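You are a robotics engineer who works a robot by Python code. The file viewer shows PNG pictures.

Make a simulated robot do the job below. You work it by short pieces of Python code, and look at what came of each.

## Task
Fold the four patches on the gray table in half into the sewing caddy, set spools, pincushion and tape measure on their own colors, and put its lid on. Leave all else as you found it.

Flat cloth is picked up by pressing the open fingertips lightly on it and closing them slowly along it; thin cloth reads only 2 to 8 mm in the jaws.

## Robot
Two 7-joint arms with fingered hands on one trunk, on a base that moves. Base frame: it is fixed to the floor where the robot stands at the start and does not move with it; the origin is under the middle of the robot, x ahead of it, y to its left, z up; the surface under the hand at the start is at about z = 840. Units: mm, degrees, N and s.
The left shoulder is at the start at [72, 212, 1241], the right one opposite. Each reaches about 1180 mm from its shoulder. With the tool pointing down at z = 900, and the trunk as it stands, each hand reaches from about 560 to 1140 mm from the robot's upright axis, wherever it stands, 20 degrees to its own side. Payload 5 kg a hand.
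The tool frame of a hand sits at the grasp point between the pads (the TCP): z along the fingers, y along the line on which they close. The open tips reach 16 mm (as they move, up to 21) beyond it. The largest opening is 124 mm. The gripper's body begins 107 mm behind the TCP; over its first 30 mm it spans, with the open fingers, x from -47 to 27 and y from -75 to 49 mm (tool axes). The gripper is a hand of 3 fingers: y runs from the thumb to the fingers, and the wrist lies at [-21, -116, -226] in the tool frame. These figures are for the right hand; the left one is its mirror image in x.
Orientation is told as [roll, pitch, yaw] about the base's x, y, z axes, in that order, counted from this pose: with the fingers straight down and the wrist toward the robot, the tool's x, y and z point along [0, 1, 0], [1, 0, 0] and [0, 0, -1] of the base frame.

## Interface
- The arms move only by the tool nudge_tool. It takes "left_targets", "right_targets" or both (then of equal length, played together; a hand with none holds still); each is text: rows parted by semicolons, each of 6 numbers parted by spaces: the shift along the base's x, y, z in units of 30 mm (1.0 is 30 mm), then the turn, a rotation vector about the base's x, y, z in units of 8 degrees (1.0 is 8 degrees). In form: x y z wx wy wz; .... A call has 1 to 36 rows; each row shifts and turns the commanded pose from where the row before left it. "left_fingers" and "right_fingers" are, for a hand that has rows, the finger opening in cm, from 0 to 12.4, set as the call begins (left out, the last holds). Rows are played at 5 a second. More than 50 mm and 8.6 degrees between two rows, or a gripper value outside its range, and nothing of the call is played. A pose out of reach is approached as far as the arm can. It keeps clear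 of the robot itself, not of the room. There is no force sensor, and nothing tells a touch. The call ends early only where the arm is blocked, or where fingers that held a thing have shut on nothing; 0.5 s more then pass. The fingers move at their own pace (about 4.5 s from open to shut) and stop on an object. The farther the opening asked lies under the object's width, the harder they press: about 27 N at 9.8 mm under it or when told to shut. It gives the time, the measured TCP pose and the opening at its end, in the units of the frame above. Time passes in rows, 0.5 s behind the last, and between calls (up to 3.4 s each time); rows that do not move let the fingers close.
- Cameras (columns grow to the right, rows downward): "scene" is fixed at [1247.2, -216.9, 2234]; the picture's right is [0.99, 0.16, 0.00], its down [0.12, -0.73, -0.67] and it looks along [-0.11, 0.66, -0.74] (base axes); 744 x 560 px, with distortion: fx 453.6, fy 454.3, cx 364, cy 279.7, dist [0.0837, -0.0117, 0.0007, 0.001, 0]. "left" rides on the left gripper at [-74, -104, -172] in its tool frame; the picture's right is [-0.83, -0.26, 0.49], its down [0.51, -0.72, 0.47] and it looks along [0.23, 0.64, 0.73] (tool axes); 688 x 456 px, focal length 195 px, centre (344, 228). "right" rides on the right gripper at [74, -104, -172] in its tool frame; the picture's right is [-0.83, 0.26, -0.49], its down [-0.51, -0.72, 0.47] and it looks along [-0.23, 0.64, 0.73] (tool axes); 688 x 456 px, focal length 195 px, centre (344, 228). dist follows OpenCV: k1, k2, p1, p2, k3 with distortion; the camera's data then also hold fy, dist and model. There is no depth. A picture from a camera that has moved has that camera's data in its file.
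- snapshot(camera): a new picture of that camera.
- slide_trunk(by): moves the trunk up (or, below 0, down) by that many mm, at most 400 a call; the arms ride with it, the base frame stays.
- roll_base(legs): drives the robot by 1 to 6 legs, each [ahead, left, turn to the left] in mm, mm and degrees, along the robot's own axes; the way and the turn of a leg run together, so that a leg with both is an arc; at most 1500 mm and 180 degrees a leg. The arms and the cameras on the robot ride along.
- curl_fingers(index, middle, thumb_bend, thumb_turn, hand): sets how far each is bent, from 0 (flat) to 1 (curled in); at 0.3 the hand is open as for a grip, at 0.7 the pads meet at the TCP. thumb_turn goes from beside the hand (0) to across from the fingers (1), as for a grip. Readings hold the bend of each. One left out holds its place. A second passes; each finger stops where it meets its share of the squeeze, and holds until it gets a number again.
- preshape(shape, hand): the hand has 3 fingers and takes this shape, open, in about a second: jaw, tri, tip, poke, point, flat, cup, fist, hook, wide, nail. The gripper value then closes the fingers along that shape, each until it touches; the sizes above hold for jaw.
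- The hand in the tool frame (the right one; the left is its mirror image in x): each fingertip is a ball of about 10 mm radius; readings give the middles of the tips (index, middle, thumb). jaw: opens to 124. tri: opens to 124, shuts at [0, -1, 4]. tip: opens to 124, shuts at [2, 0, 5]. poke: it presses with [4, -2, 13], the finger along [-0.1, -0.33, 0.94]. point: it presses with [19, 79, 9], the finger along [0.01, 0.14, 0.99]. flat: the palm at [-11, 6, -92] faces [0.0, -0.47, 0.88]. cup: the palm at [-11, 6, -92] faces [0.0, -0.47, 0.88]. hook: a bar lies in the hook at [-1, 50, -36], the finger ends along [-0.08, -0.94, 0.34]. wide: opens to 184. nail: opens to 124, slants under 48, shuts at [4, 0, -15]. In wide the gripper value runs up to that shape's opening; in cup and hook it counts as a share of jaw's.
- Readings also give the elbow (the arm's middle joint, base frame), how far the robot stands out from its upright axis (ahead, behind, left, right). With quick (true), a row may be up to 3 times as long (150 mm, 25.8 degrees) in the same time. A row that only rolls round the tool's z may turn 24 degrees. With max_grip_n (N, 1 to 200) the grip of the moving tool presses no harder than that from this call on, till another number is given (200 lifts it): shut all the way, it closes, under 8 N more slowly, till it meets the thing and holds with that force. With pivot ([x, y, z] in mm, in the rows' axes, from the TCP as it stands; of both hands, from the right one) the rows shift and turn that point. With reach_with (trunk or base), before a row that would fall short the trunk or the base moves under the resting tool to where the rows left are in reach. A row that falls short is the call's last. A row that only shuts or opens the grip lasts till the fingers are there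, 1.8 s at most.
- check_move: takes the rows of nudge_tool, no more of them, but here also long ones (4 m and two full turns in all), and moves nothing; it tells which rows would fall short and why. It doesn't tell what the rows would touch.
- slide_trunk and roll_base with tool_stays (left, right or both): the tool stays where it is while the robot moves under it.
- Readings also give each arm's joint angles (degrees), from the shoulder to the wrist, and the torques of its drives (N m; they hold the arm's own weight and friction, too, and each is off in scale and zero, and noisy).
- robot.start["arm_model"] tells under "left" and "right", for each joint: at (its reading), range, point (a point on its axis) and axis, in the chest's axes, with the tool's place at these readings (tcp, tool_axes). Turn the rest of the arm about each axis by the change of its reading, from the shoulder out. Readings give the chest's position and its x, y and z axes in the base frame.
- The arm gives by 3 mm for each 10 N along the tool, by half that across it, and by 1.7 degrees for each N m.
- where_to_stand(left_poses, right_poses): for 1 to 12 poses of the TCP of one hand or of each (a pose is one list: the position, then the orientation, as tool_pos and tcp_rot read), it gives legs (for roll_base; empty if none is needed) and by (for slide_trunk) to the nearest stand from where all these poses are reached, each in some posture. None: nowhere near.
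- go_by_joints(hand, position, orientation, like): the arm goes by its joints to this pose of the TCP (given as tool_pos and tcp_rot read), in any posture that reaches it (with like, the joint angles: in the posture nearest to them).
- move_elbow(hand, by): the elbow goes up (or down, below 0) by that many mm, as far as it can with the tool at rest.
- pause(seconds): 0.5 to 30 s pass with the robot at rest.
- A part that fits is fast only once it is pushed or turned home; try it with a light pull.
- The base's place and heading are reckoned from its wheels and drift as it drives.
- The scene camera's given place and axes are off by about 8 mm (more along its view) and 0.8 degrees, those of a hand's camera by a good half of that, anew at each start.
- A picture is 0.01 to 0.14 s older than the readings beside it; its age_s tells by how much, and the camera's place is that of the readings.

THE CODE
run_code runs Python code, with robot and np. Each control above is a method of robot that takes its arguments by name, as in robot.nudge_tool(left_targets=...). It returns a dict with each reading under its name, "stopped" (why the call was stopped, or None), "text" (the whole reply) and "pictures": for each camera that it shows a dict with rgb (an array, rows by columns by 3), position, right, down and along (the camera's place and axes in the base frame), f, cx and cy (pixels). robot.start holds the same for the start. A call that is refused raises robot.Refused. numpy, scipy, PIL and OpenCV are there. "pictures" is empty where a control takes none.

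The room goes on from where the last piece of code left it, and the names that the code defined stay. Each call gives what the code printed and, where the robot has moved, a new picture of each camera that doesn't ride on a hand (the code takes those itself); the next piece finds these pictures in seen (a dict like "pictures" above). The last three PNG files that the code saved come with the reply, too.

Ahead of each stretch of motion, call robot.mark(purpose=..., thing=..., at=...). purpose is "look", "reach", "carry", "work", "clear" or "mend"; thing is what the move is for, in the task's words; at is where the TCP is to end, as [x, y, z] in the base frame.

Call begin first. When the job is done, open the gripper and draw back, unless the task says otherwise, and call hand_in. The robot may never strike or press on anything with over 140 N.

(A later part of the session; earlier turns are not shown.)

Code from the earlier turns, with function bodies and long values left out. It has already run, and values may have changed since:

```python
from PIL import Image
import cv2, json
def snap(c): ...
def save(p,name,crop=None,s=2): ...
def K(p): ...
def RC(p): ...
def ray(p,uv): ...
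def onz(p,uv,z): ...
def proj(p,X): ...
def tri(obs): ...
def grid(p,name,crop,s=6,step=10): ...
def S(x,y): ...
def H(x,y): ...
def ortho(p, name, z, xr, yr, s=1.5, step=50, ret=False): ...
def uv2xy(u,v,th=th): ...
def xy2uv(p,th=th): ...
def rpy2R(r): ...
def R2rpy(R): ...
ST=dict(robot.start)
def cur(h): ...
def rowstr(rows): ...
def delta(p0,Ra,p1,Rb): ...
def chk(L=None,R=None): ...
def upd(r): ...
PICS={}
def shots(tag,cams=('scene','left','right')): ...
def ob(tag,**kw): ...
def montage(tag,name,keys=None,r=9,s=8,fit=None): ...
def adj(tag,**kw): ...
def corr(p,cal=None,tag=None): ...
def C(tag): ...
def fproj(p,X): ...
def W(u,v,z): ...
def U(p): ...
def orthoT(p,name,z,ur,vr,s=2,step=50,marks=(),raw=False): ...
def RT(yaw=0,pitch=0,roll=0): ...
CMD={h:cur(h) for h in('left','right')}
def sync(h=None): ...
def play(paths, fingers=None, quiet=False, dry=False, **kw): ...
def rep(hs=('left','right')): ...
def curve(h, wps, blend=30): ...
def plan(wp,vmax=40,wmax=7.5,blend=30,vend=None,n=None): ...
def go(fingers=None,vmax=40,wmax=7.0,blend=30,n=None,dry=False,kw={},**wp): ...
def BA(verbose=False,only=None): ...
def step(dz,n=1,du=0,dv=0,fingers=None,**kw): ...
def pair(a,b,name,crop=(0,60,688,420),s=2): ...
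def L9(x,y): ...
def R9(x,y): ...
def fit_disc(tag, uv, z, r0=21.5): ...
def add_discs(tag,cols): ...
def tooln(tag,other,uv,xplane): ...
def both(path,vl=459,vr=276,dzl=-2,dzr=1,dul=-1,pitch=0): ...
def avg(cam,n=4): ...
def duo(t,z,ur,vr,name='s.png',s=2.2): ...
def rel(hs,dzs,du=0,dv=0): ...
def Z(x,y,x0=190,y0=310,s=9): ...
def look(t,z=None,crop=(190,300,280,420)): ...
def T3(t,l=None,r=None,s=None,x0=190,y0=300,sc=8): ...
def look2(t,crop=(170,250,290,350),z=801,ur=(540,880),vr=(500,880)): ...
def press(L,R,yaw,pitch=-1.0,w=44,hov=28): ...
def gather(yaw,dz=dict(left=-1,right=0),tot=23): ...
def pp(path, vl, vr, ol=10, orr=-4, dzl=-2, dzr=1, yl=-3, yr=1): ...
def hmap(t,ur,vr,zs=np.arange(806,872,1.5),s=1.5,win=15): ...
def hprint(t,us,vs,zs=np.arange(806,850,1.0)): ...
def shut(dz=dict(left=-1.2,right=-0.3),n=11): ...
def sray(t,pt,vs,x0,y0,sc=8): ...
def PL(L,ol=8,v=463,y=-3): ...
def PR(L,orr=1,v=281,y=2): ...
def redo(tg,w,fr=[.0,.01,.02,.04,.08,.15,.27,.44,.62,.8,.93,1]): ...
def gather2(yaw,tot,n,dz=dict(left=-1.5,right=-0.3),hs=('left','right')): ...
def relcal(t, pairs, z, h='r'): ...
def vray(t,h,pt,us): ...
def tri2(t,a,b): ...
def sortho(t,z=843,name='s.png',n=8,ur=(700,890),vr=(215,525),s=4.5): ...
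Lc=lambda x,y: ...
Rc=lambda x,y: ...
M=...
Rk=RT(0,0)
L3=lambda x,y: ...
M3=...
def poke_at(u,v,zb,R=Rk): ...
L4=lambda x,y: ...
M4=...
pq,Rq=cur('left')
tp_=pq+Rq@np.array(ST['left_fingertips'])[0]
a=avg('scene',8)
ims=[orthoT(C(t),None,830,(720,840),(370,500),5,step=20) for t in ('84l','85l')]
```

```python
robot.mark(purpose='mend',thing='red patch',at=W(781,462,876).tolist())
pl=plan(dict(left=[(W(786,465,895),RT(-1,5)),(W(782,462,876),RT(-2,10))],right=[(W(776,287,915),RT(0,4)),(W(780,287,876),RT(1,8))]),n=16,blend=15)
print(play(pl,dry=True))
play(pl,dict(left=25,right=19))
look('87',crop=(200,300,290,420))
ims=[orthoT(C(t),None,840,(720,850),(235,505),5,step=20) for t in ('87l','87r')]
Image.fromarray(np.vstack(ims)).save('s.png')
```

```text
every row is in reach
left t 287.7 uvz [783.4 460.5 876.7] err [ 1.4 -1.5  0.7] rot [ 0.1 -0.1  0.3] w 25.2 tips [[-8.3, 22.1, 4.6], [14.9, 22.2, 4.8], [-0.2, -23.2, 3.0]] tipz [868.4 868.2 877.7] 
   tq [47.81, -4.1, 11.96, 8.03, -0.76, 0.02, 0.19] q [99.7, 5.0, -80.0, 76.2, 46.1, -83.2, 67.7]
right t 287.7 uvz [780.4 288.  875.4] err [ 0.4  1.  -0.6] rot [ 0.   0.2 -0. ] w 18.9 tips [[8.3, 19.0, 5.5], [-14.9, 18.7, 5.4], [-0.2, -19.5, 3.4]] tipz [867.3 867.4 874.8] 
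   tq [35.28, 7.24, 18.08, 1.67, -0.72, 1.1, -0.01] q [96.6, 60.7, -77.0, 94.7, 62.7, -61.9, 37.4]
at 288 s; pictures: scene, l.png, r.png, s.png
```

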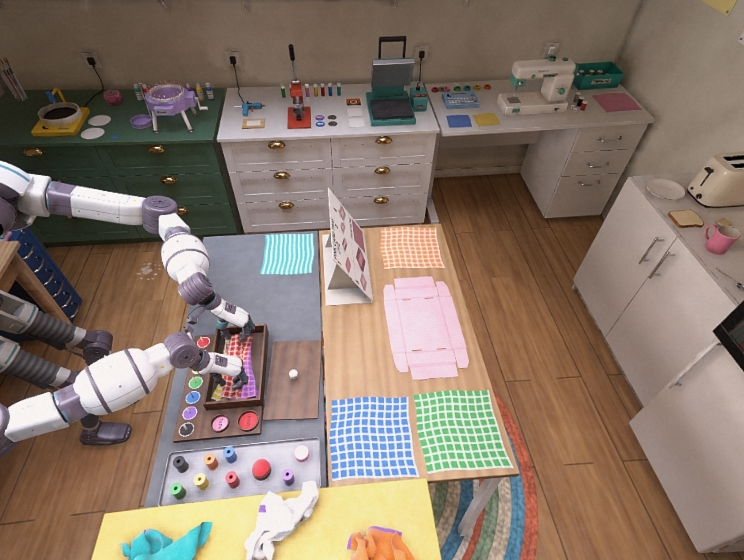

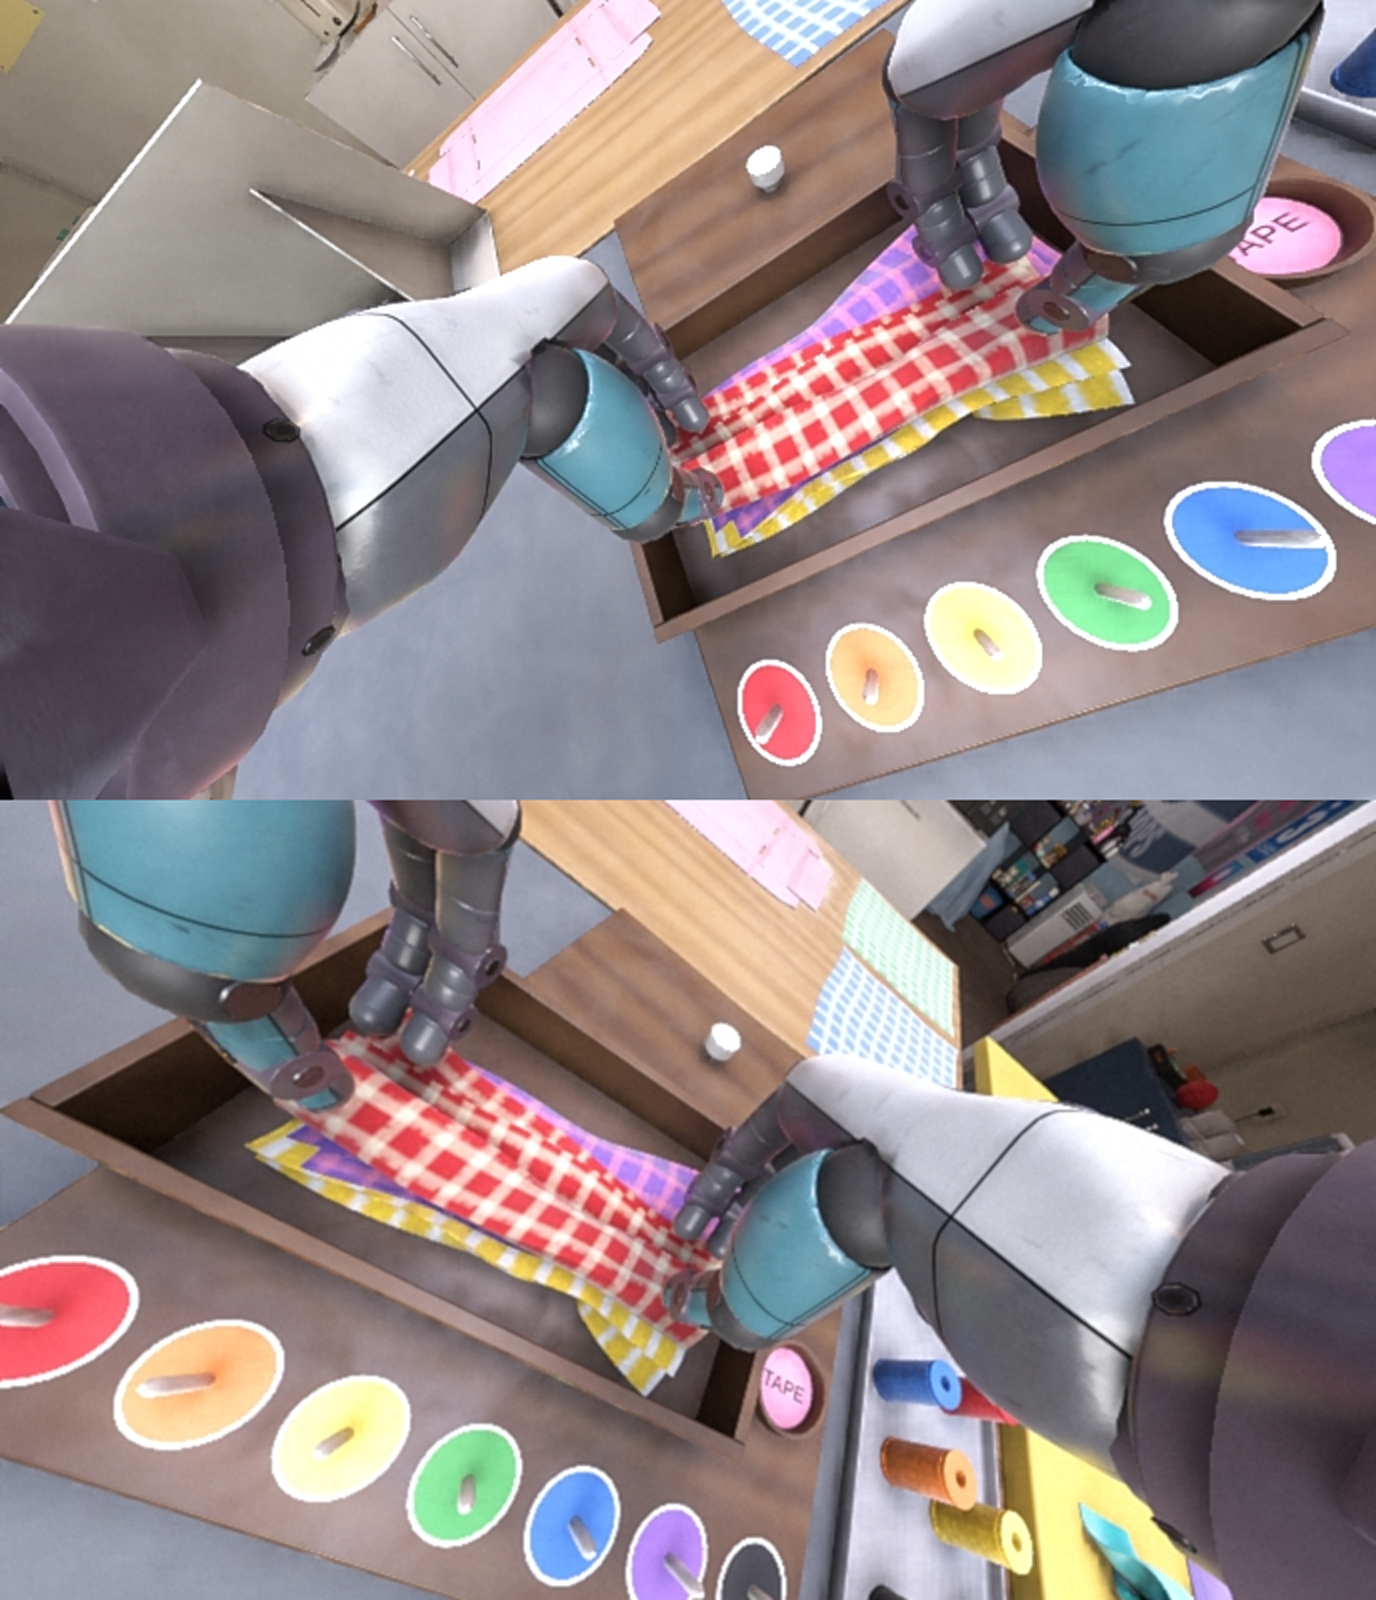

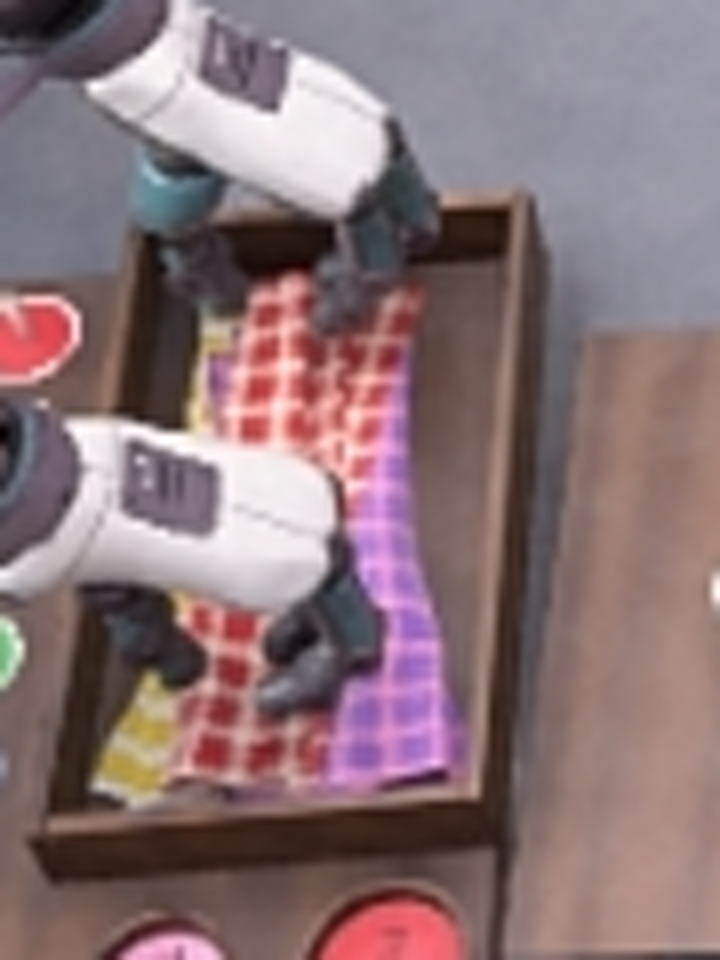

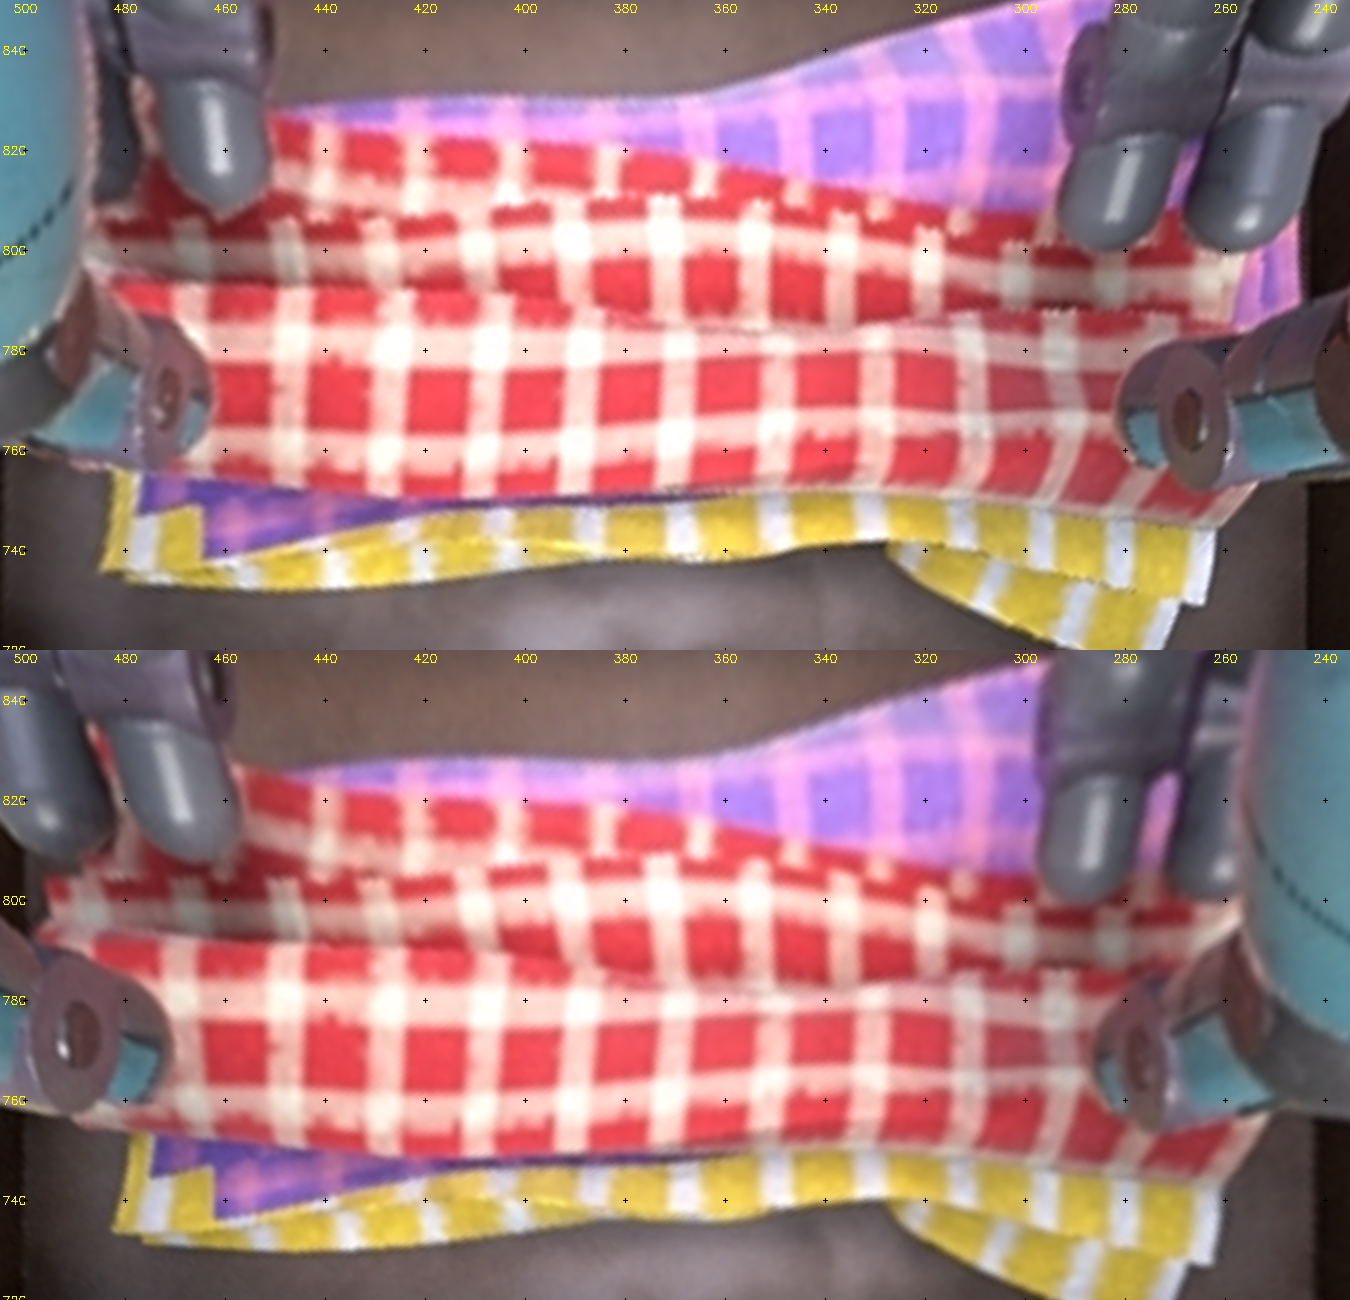

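```python
def msweep(tags,ur,vr,zs,s=3,win=(12,26)):
    cost=[]
    for z in zs:
        g=[orthoT(C(t),None,z,ur,vr,s,raw=True).astype(np.float32)[...,1] for t in tags]
        k=(int(win[1]*s)|1,int(win[0]*s)|1)
        m=[cv2.blur(x,k) for x in g];v=[np.maximum(cv2.blur(x*x,k)-y*y,9) for x,y in zip(g,m)]
        cs=[(cv2.blur(g[i]*g[j],k)-m[i]*m[j])/np.sqrt(v[i]*v[j]) for i in range(len(g)) for j in range(i)]
        cost.append(np.mean(cs,0))
    cost=np.array(cost);return zs[cost.argmax(0)],cost.max(0)
def mprint(tags,us,vs,zs=np.arange(815,870,1.0),q=0.6,**k):
    ur=(min(us)-20,max(us)+20);vr=(min(vs)-25,max(vs)+25);s=3
    Hm,Q=msweep(tags,ur,vr,zs,s,**k)
    print('     ',' '.join('%4d'%v for v in vs))
    for u in us: print('%4d:'%u,' '.join(('%4d'%Hm[int((ur[1]-u)*s),int((vr[1]-v)*s)] if Q[int((ur[1]-u)*s),int((vr[1]-v)*s)]>q else '   .') for v in vs))
mprint(['86l','86r','87l','87r'],[735,742,752,758,764,770,776,782,788,794,800,806,812,820],[465,450,430,400,370,340,315,300,288])
mprint(['86l','87l'],[735,742,752,758,764,770,776,782,788,794,800,806,812,820],[465,450,430,400,370,340,315,300,288])
mprint(['86r','87r'],[735,742,752,758,764,770,776,782,788,794,800,806,812,820],[465,450,430,400,370,340,315,300,288])
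a=avg('scene',8);save(a,'r.png',(212,380,252,406),28)
```

```text
465  450  430  400  370  340  315  300  288
 735:  815  815  815  819  831  815  828  820  831
 742:  819  817  828  815  818  823  824  846  839
 752:  821  842  842  849  815  846  844  841  834
 758:  831  833  831  837  841  848  846  844  836
 764:  838  842  840  841  842  844  843  842  828
 770:  825  841  842  842  838  843  840  838  834
 776:  838  841  840  839  838  839  840  838  834
 782:  852  848  847  843  829  837  834  841  833
 788:  842  839  837  838  833  834  831  828  825
 794:  840  838  838  841  841  836  832  827  827
 800:  842  835  835  833  833  828  823  822  825
 806:  832  844  834  821  823  819  829  823  818
 812:  820  832  843  840  851  846  832  830  815
 820:    .  820  839  841  842  844  843  817    .
       465  450  430  400  370  340  315  300  288
 735:  815  815  815  818  822  815  819  817  815
 742:  820  822  830  817  819  830  829  826  831
 752:  820  830  824  827  826  837  837  833  826
 758:  824  832  832  834  840  838  834  839  828
 764:  815  835  834  834  837  838  836  837  825
 770:  821  834  836  834  836  837  836  836  826
 776:  815  835  836  832  832  834  830  832  831
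 782:  826  840  837  832  829  829  827  828  826
 788:  841  836  834  833  829  828  828  825  823
 794:  822  826  835  831  825  823  821  817  815
 800:  841  836  834  831  826  822  821  821  824
 806:  832  832  830  831  829  818  817  822  815
 812:  820  831  831  833  829  825  820  815  815
 820:  826  817  832  834  836  832  819  815  815
       465  450  430  400  370  340  315  300  288
 735:  821  820  820  825  831  815  824  824  827
 742:  824  827  834  822  828  830  829  831  828
 752:  830  836  835  836  848  843  839  837  830
 758:  832  835  838  838  842  845  844  838  820
 764:  836  839  838  838  843  845  845  841  815
 770:  837  839  838  837  839  842  842  839  828
 776:  837  839  838  837  837  838  838  834  823
 782:  846  844  843  839  835  836  839  819  816
 788:  843  839  839  836  831  833  835  827  823
 794:  846  835  838  836  830  832  831  815  815
 800:  840  834  835  832  832  827  831  815  822
 806:  832  835  836  837  839  836  828  821  815
 812:  820  830  834  838  839  836  821  815  815
 820:    .  823  834  837  838  831  819  815    .
at 288 s; pictures: r.png
```

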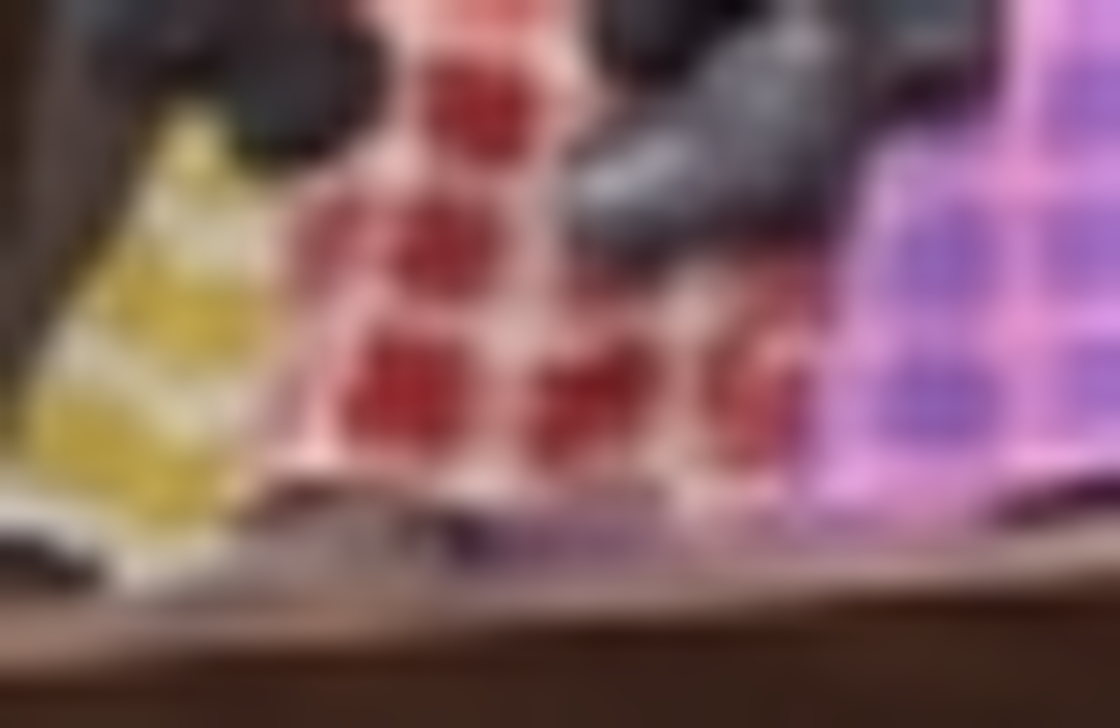

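```python
tags=[k[:-1] for k in PICS if k[-1]=='s' and k[:-1].isdigit() and 16<=int(k[:-1])<=45]
tiles=[]
for t in tags:
    l,r_=PICS.get(t+'l'),PICS.get(t+'r')
    if l is not None and r_ is not None: print(t,np.round(U(l['tp'])).astype(int),np.round(U(r_['tp'])).astype(int),end=' | ')
    im=np.array(Image.fromarray(PICS[t+'s']['rgb']).crop((180,240,330,420)).resize((225,270),Image.BICUBIC));cv2.putText(im,t,(5,22),0,0.8,(255,255,0),2);tiles.append(im)
while len(tiles)%6: tiles.append(np.zeros_like(tiles[0]))
Image.fromarray(np.vstack([np.hstack(tiles[i:i+6]) for i in range(0,len(tiles),6)])).save('s.png')
```

```text
16 [ 796  411 1006] [ 795  213 1009] | 17 [803 467 860] [815 270 876] | 18 [770 472 863] [774 277 866] | 19 [777 473 837] [780 277 840] | 20 [ 705  916 1111] [ 720  669 1113] | 21 [700 900 948] [622 591 898] | 22 [700 900 948] [752 566 986] | 23 [724 700 814] [751 566 987] | 24 [723 699 813] [751 566 987] | 25 [771 746 834] [765 584 960] | 26 [751 767 831] [598 612 838] | 27 [750 767 831] [696 591 820] | 28 [722 768 876] [700 584 878] | 29 [ 671  770 1031] [ 650  577 1031] | 30 [715 770 866] [712 577 867] | 31 [739 765 814] [733 582 820] | 32 [762 763 812] [758 581 818] | 33 [763 764 846] [749 581 849] | 34 [763 764 846] [749 581 849] | 35 [762 764 870] [749 581 873] | 36 [763 764 942] [749 581 944] | 37 [764 463 933] [750 281 936] | 38 [826 463 850] [802 281 852] | 39 [844 463 911] [821 281 914] | 40 [949 766 846] [948 578 848] | 41 [950 767 813] [952 583 820] | 42 [951 767 852] [953 581 856] | 43 [946 759 814] [952 581 857] | 44 [946 757 813] [953 581 857] | 45 [942 759 946] [933 576 948] |
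at 288 s; pictures: s.png
```

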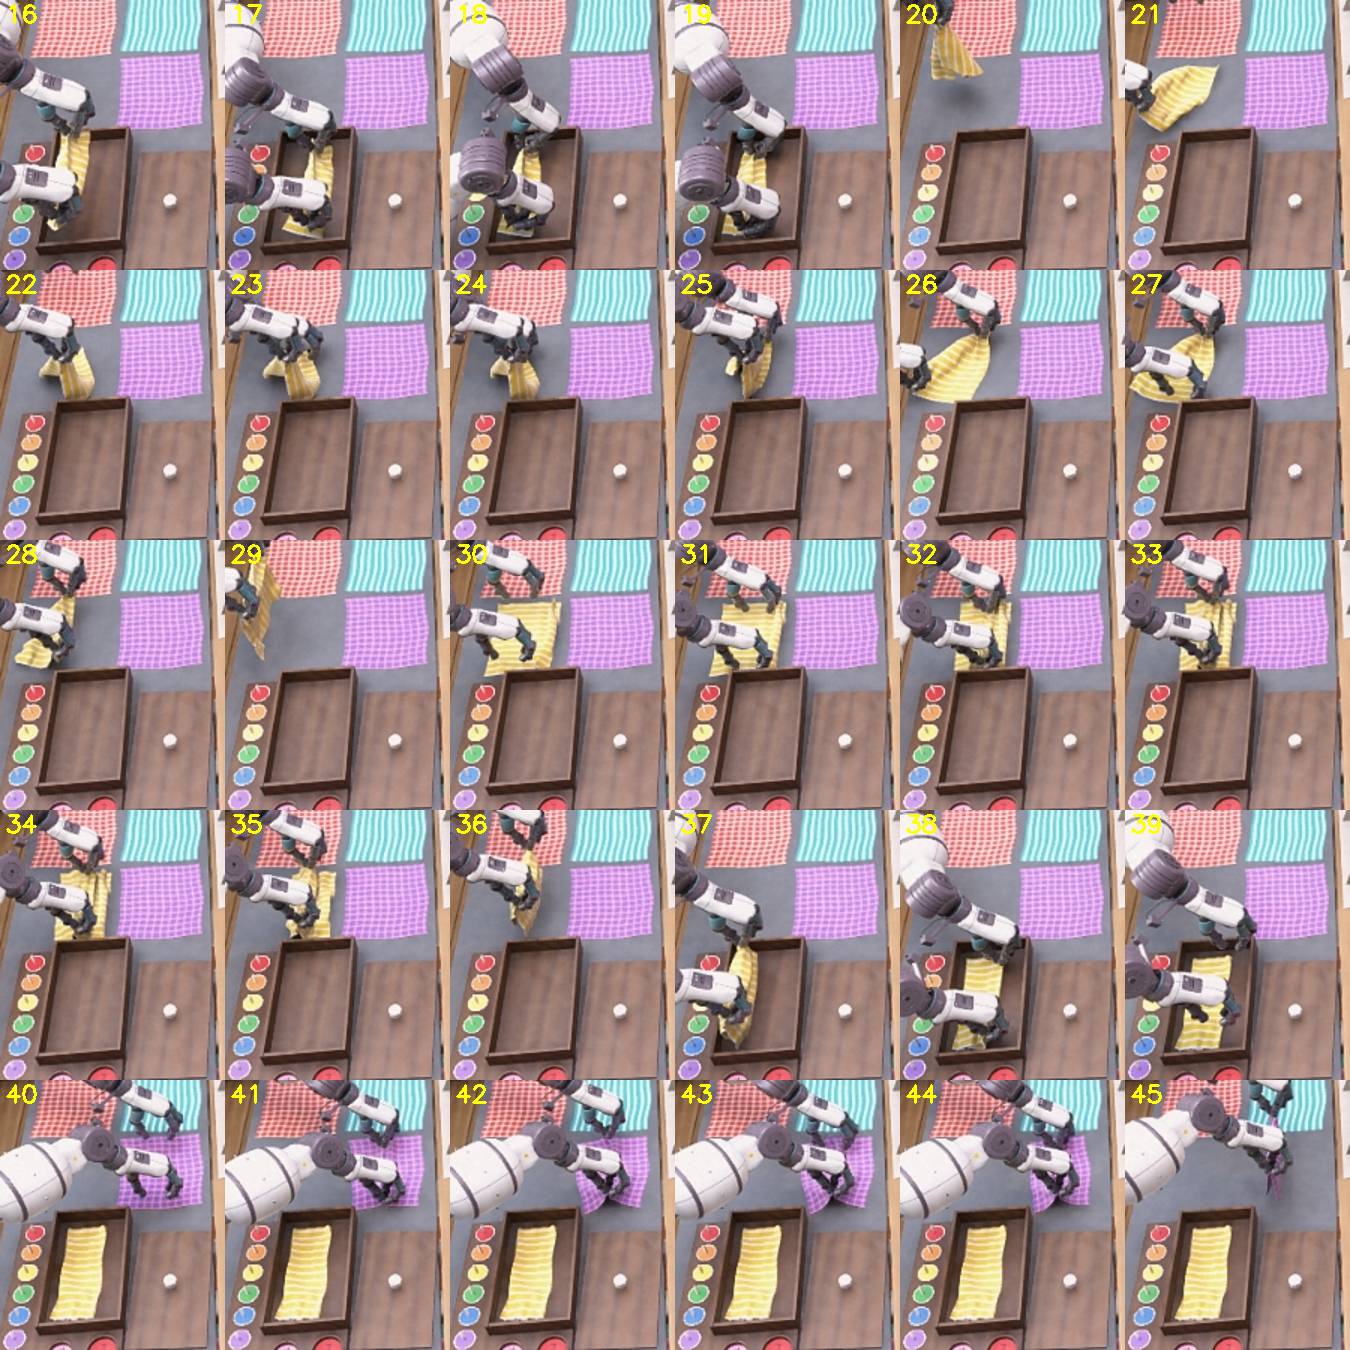

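```python
save(avg('left',3),'s.png',(480,130,600,230),10);save(avg('right',3),'r.png',(300,240,400,330),10)
pq,Rq=cur('right')
for nm,(l,r_) in dict(barrel=((1056,308),(683,1292))).items():
    X,e=tri([(C('87l'),L9(*l)),(C('87r'),R9(*r_))]);print(nm,U(X),Rq.T@(X-pq),e)
for xp in (8,12,16):
    o,v=ray(C('87l'),L9(1056,308));o=Rq.T@(o-pq);v=Rq.T@v;print(xp,o+v*(xp-o[0])/v[0])
```

```text
barrel [752.8 296.  894.7] [  8.5 -29.9 -15.2] [array([0.1, 0.3]), array([ 0.2, -0.2])]
8 [  8.  -29.5 -14.6]
12 [ 12.  -32.3 -21.5]
16 [ 16.  -35.1 -28.4]
at 288 s; pictures: s.png, r.png
```

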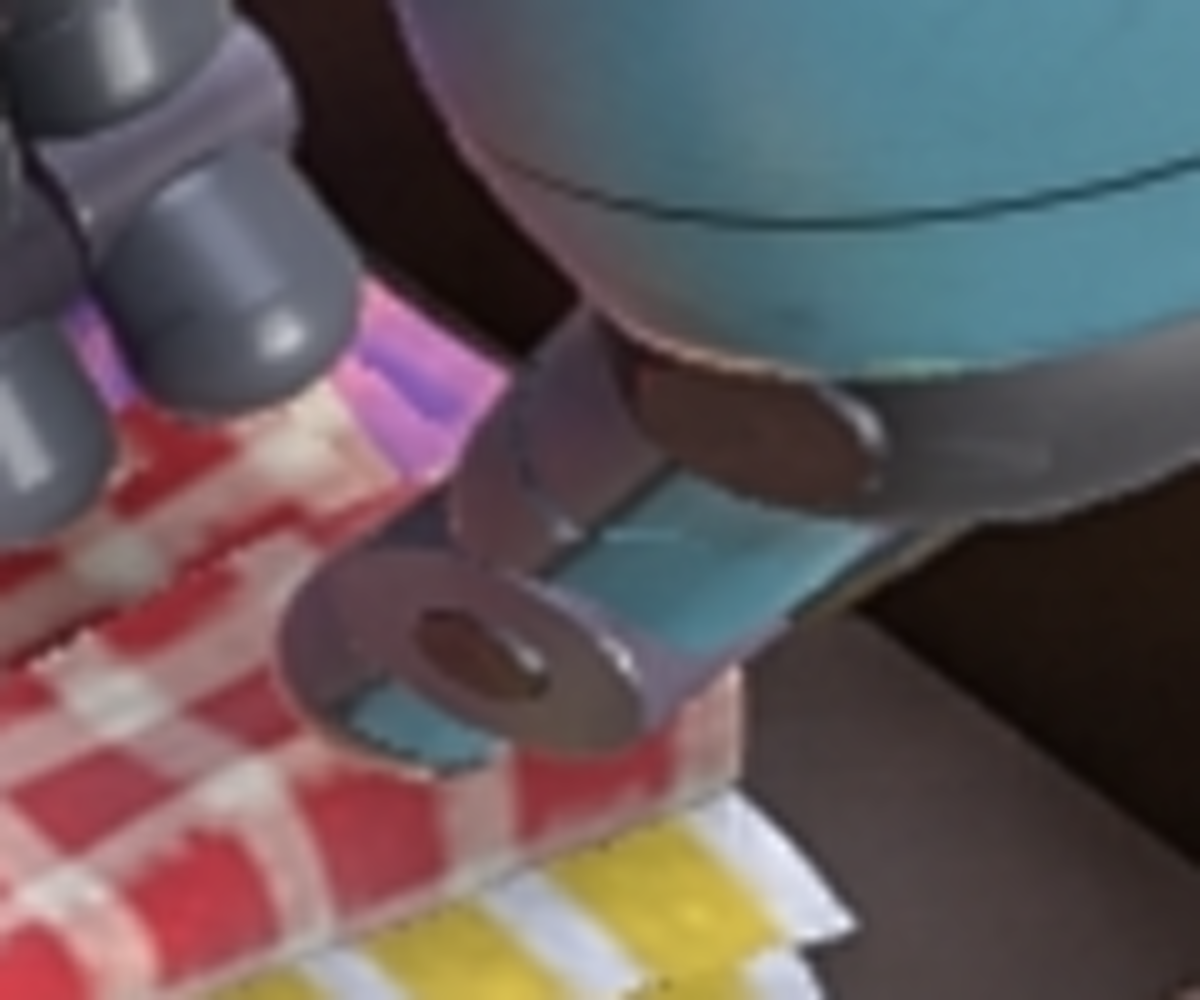

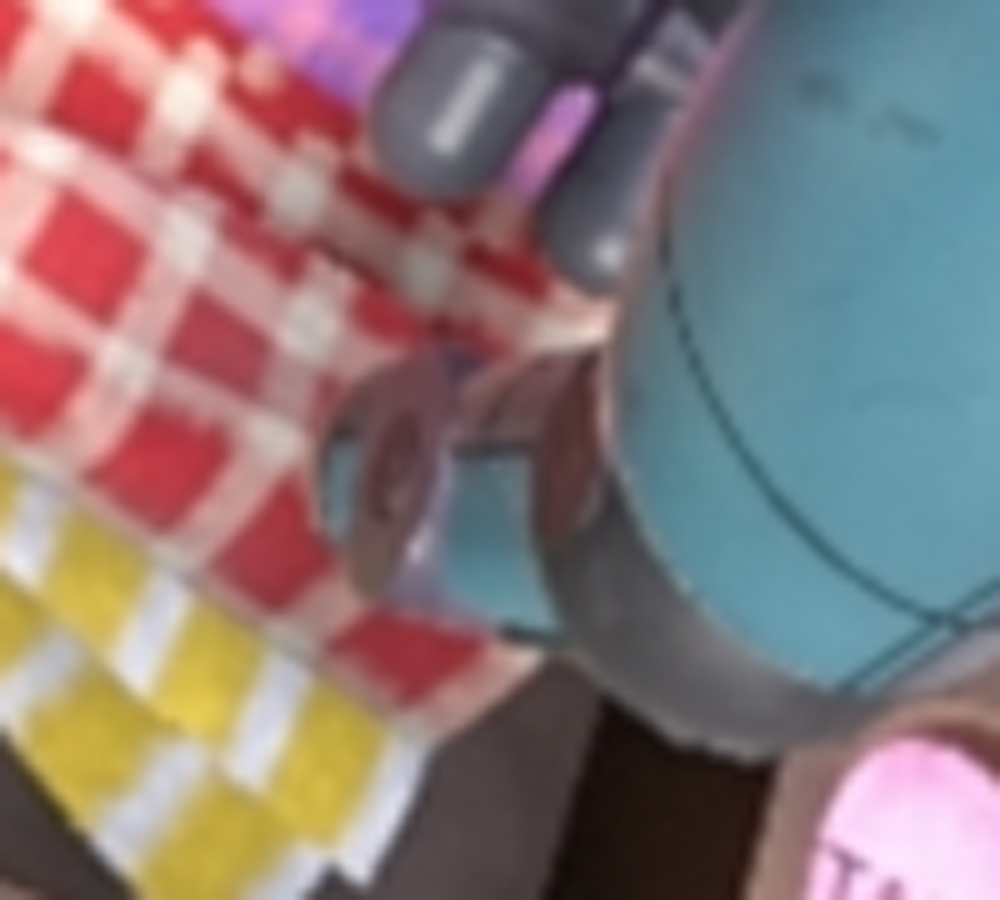

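```python
robot.mark(purpose='mend',thing='red patch',at=W(760,296,845.5).tolist())
redo({'right':((766,296,846),RT(1,0))},27,fr=[.05,.15,.3,.48,.66,.82,.94,1])
look('88',crop=(200,300,290,420))
q0=U(CMD['right'][0]);Rq=CMD['right'][1]
f=[.15,.33,.5,.68,.85,1,1.01,1.02,1.03]
play({'right':[(W(q0[0]-5*a,q0[1],q0[2]-0.5*min(1,a*1.3)),Rq) for a in f]},{'right':0})
look('89',crop=(200,300,290,420))
ims=[np.array(Image.fromarray(PICS[t]['rgb']).crop((450,130,600,240)).resize((750,550),Image.BICUBIC)) for t in ('88l','89l')]
Image.fromarray(np.hstack(ims)).save('s.png')
```

```text
right t 289.6 uvz [766.3 296.7 845.6] err [ 0.3  0.7 -0.4] rot [-0.1  0.1 -0.1] w 26.9 tips [[8.9, 23.3, 4.8], [-15.3, 24.1, 5.0], [-1.0, -25.0, 2.4]] tipz [840.7 840.6 843.2] 
   tq [33.0, 9.28, 17.49, 2.65, -0.85, 1.02, 0.0] q [91.1, 63.9, -76.9, 101.2, 50.7, -53.9, 46.6]
right t 293.1 uvz [761.6 296.  845.8] err [ 0.7 -0.   0.3] rot [-0.1  0.1 -0.2] w 0.0 tips [[7.2, 4.5, 4.4], [-15.0, 4.8, 4.4], [-1.4, -12.6, 3.2]] tipz [841.4 841.4 842.6] 
   tq [31.78, 9.92, 16.93, 2.15, -0.63, 0.75, -0.02] q [90.9, 64.4, -76.8, 101.9, 50.5, -53.9, 46.9]
at 293 s; pictures: scene, l.png, r.png, s.png
```

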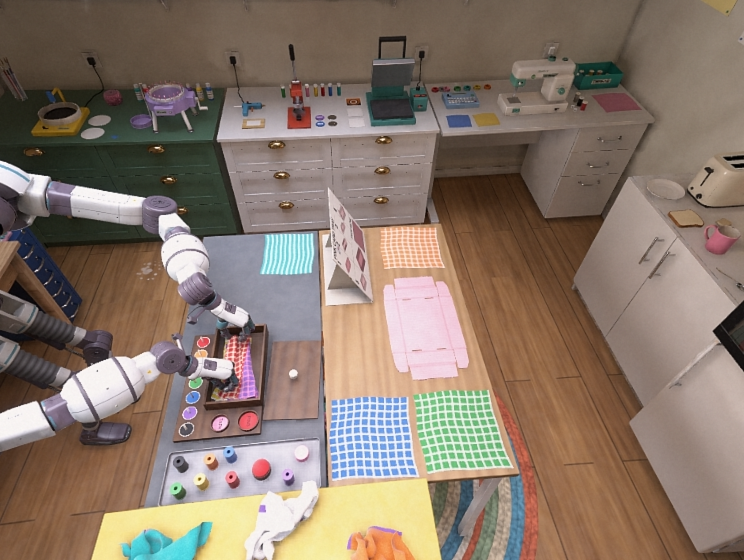

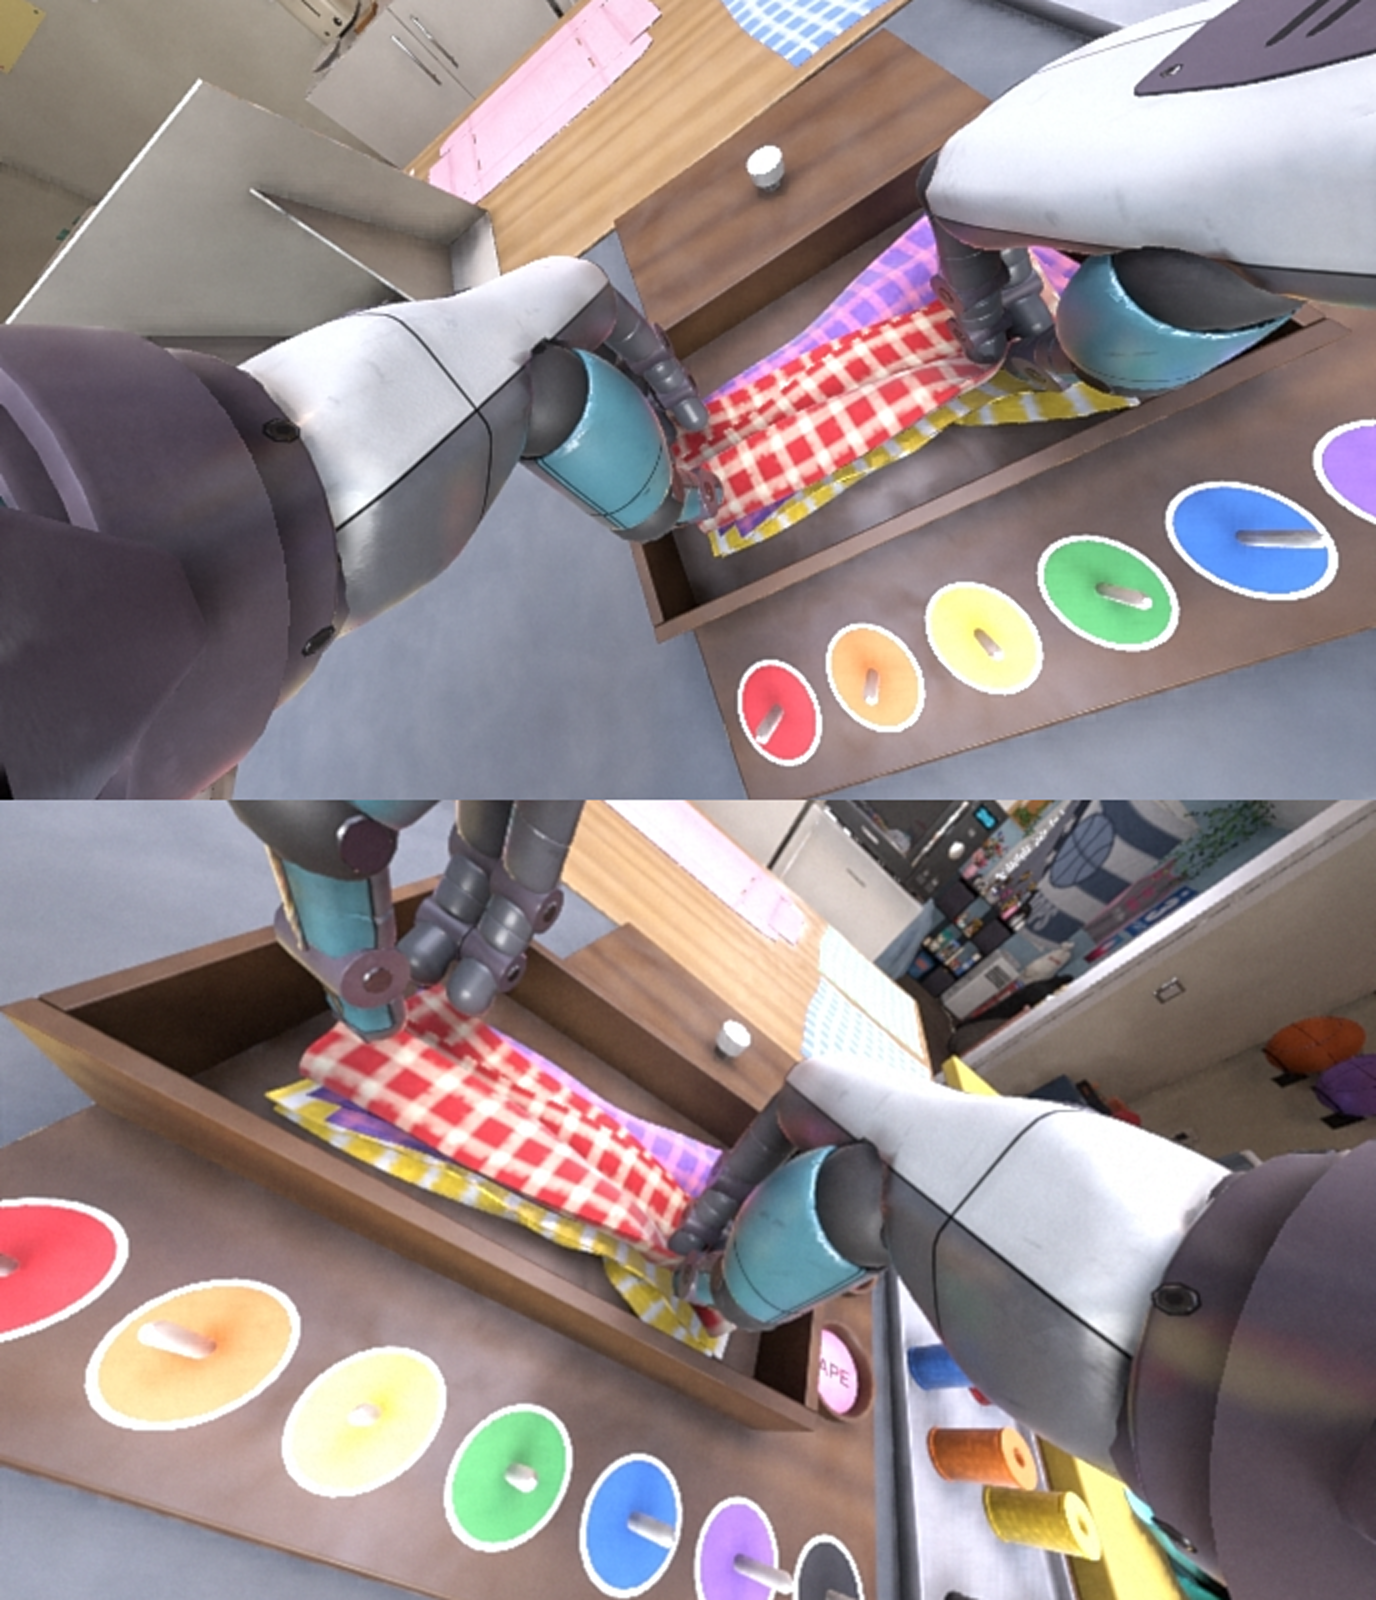

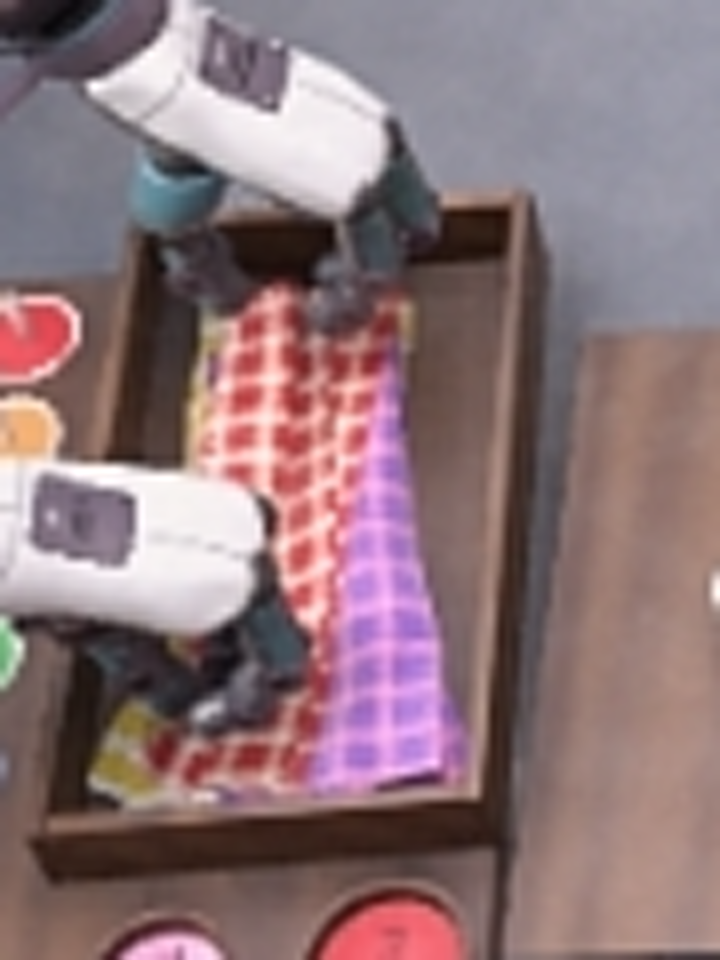

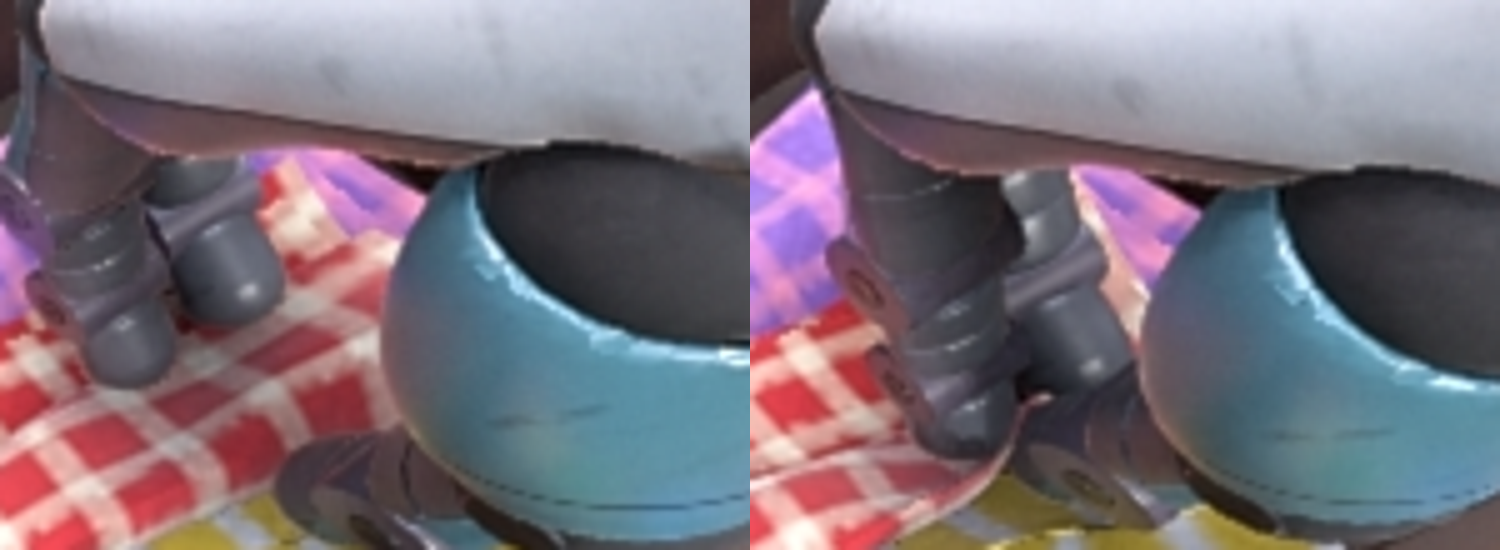

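```python
robot.mark(purpose='mend',thing='red patch',at=W(772,294,895).tolist())
go(right=[(W(764,296,868),RT(1,0)),(W(772,294,895),RT(1,0))],vmax=14,blend=10)
look('90',crop=(200,300,290,420)); duo('90',842,(690,900),(200,540),'s.png',2.2)
```

```text
right t 294.8 uvz [772.3 293.8 895.1] err [ 0.3 -0.2  0.1] rot [-0.   0.1 -0.2] w 0.0 tips [[7.2, 4.5, 4.4], [-15.0, 4.8, 4.4], [-1.4, -12.6, 3.2]] tipz [890.7 890.7 891.9] 
   tq [33.71, 7.95, 18.15, 1.15, -0.8, 0.86, -0.01] q [94.8, 64.5, -75.8, 102.0, 54.7, -57.3, 44.2]
at 295 s; pictures: scene, l.png, r.png, s.png
```

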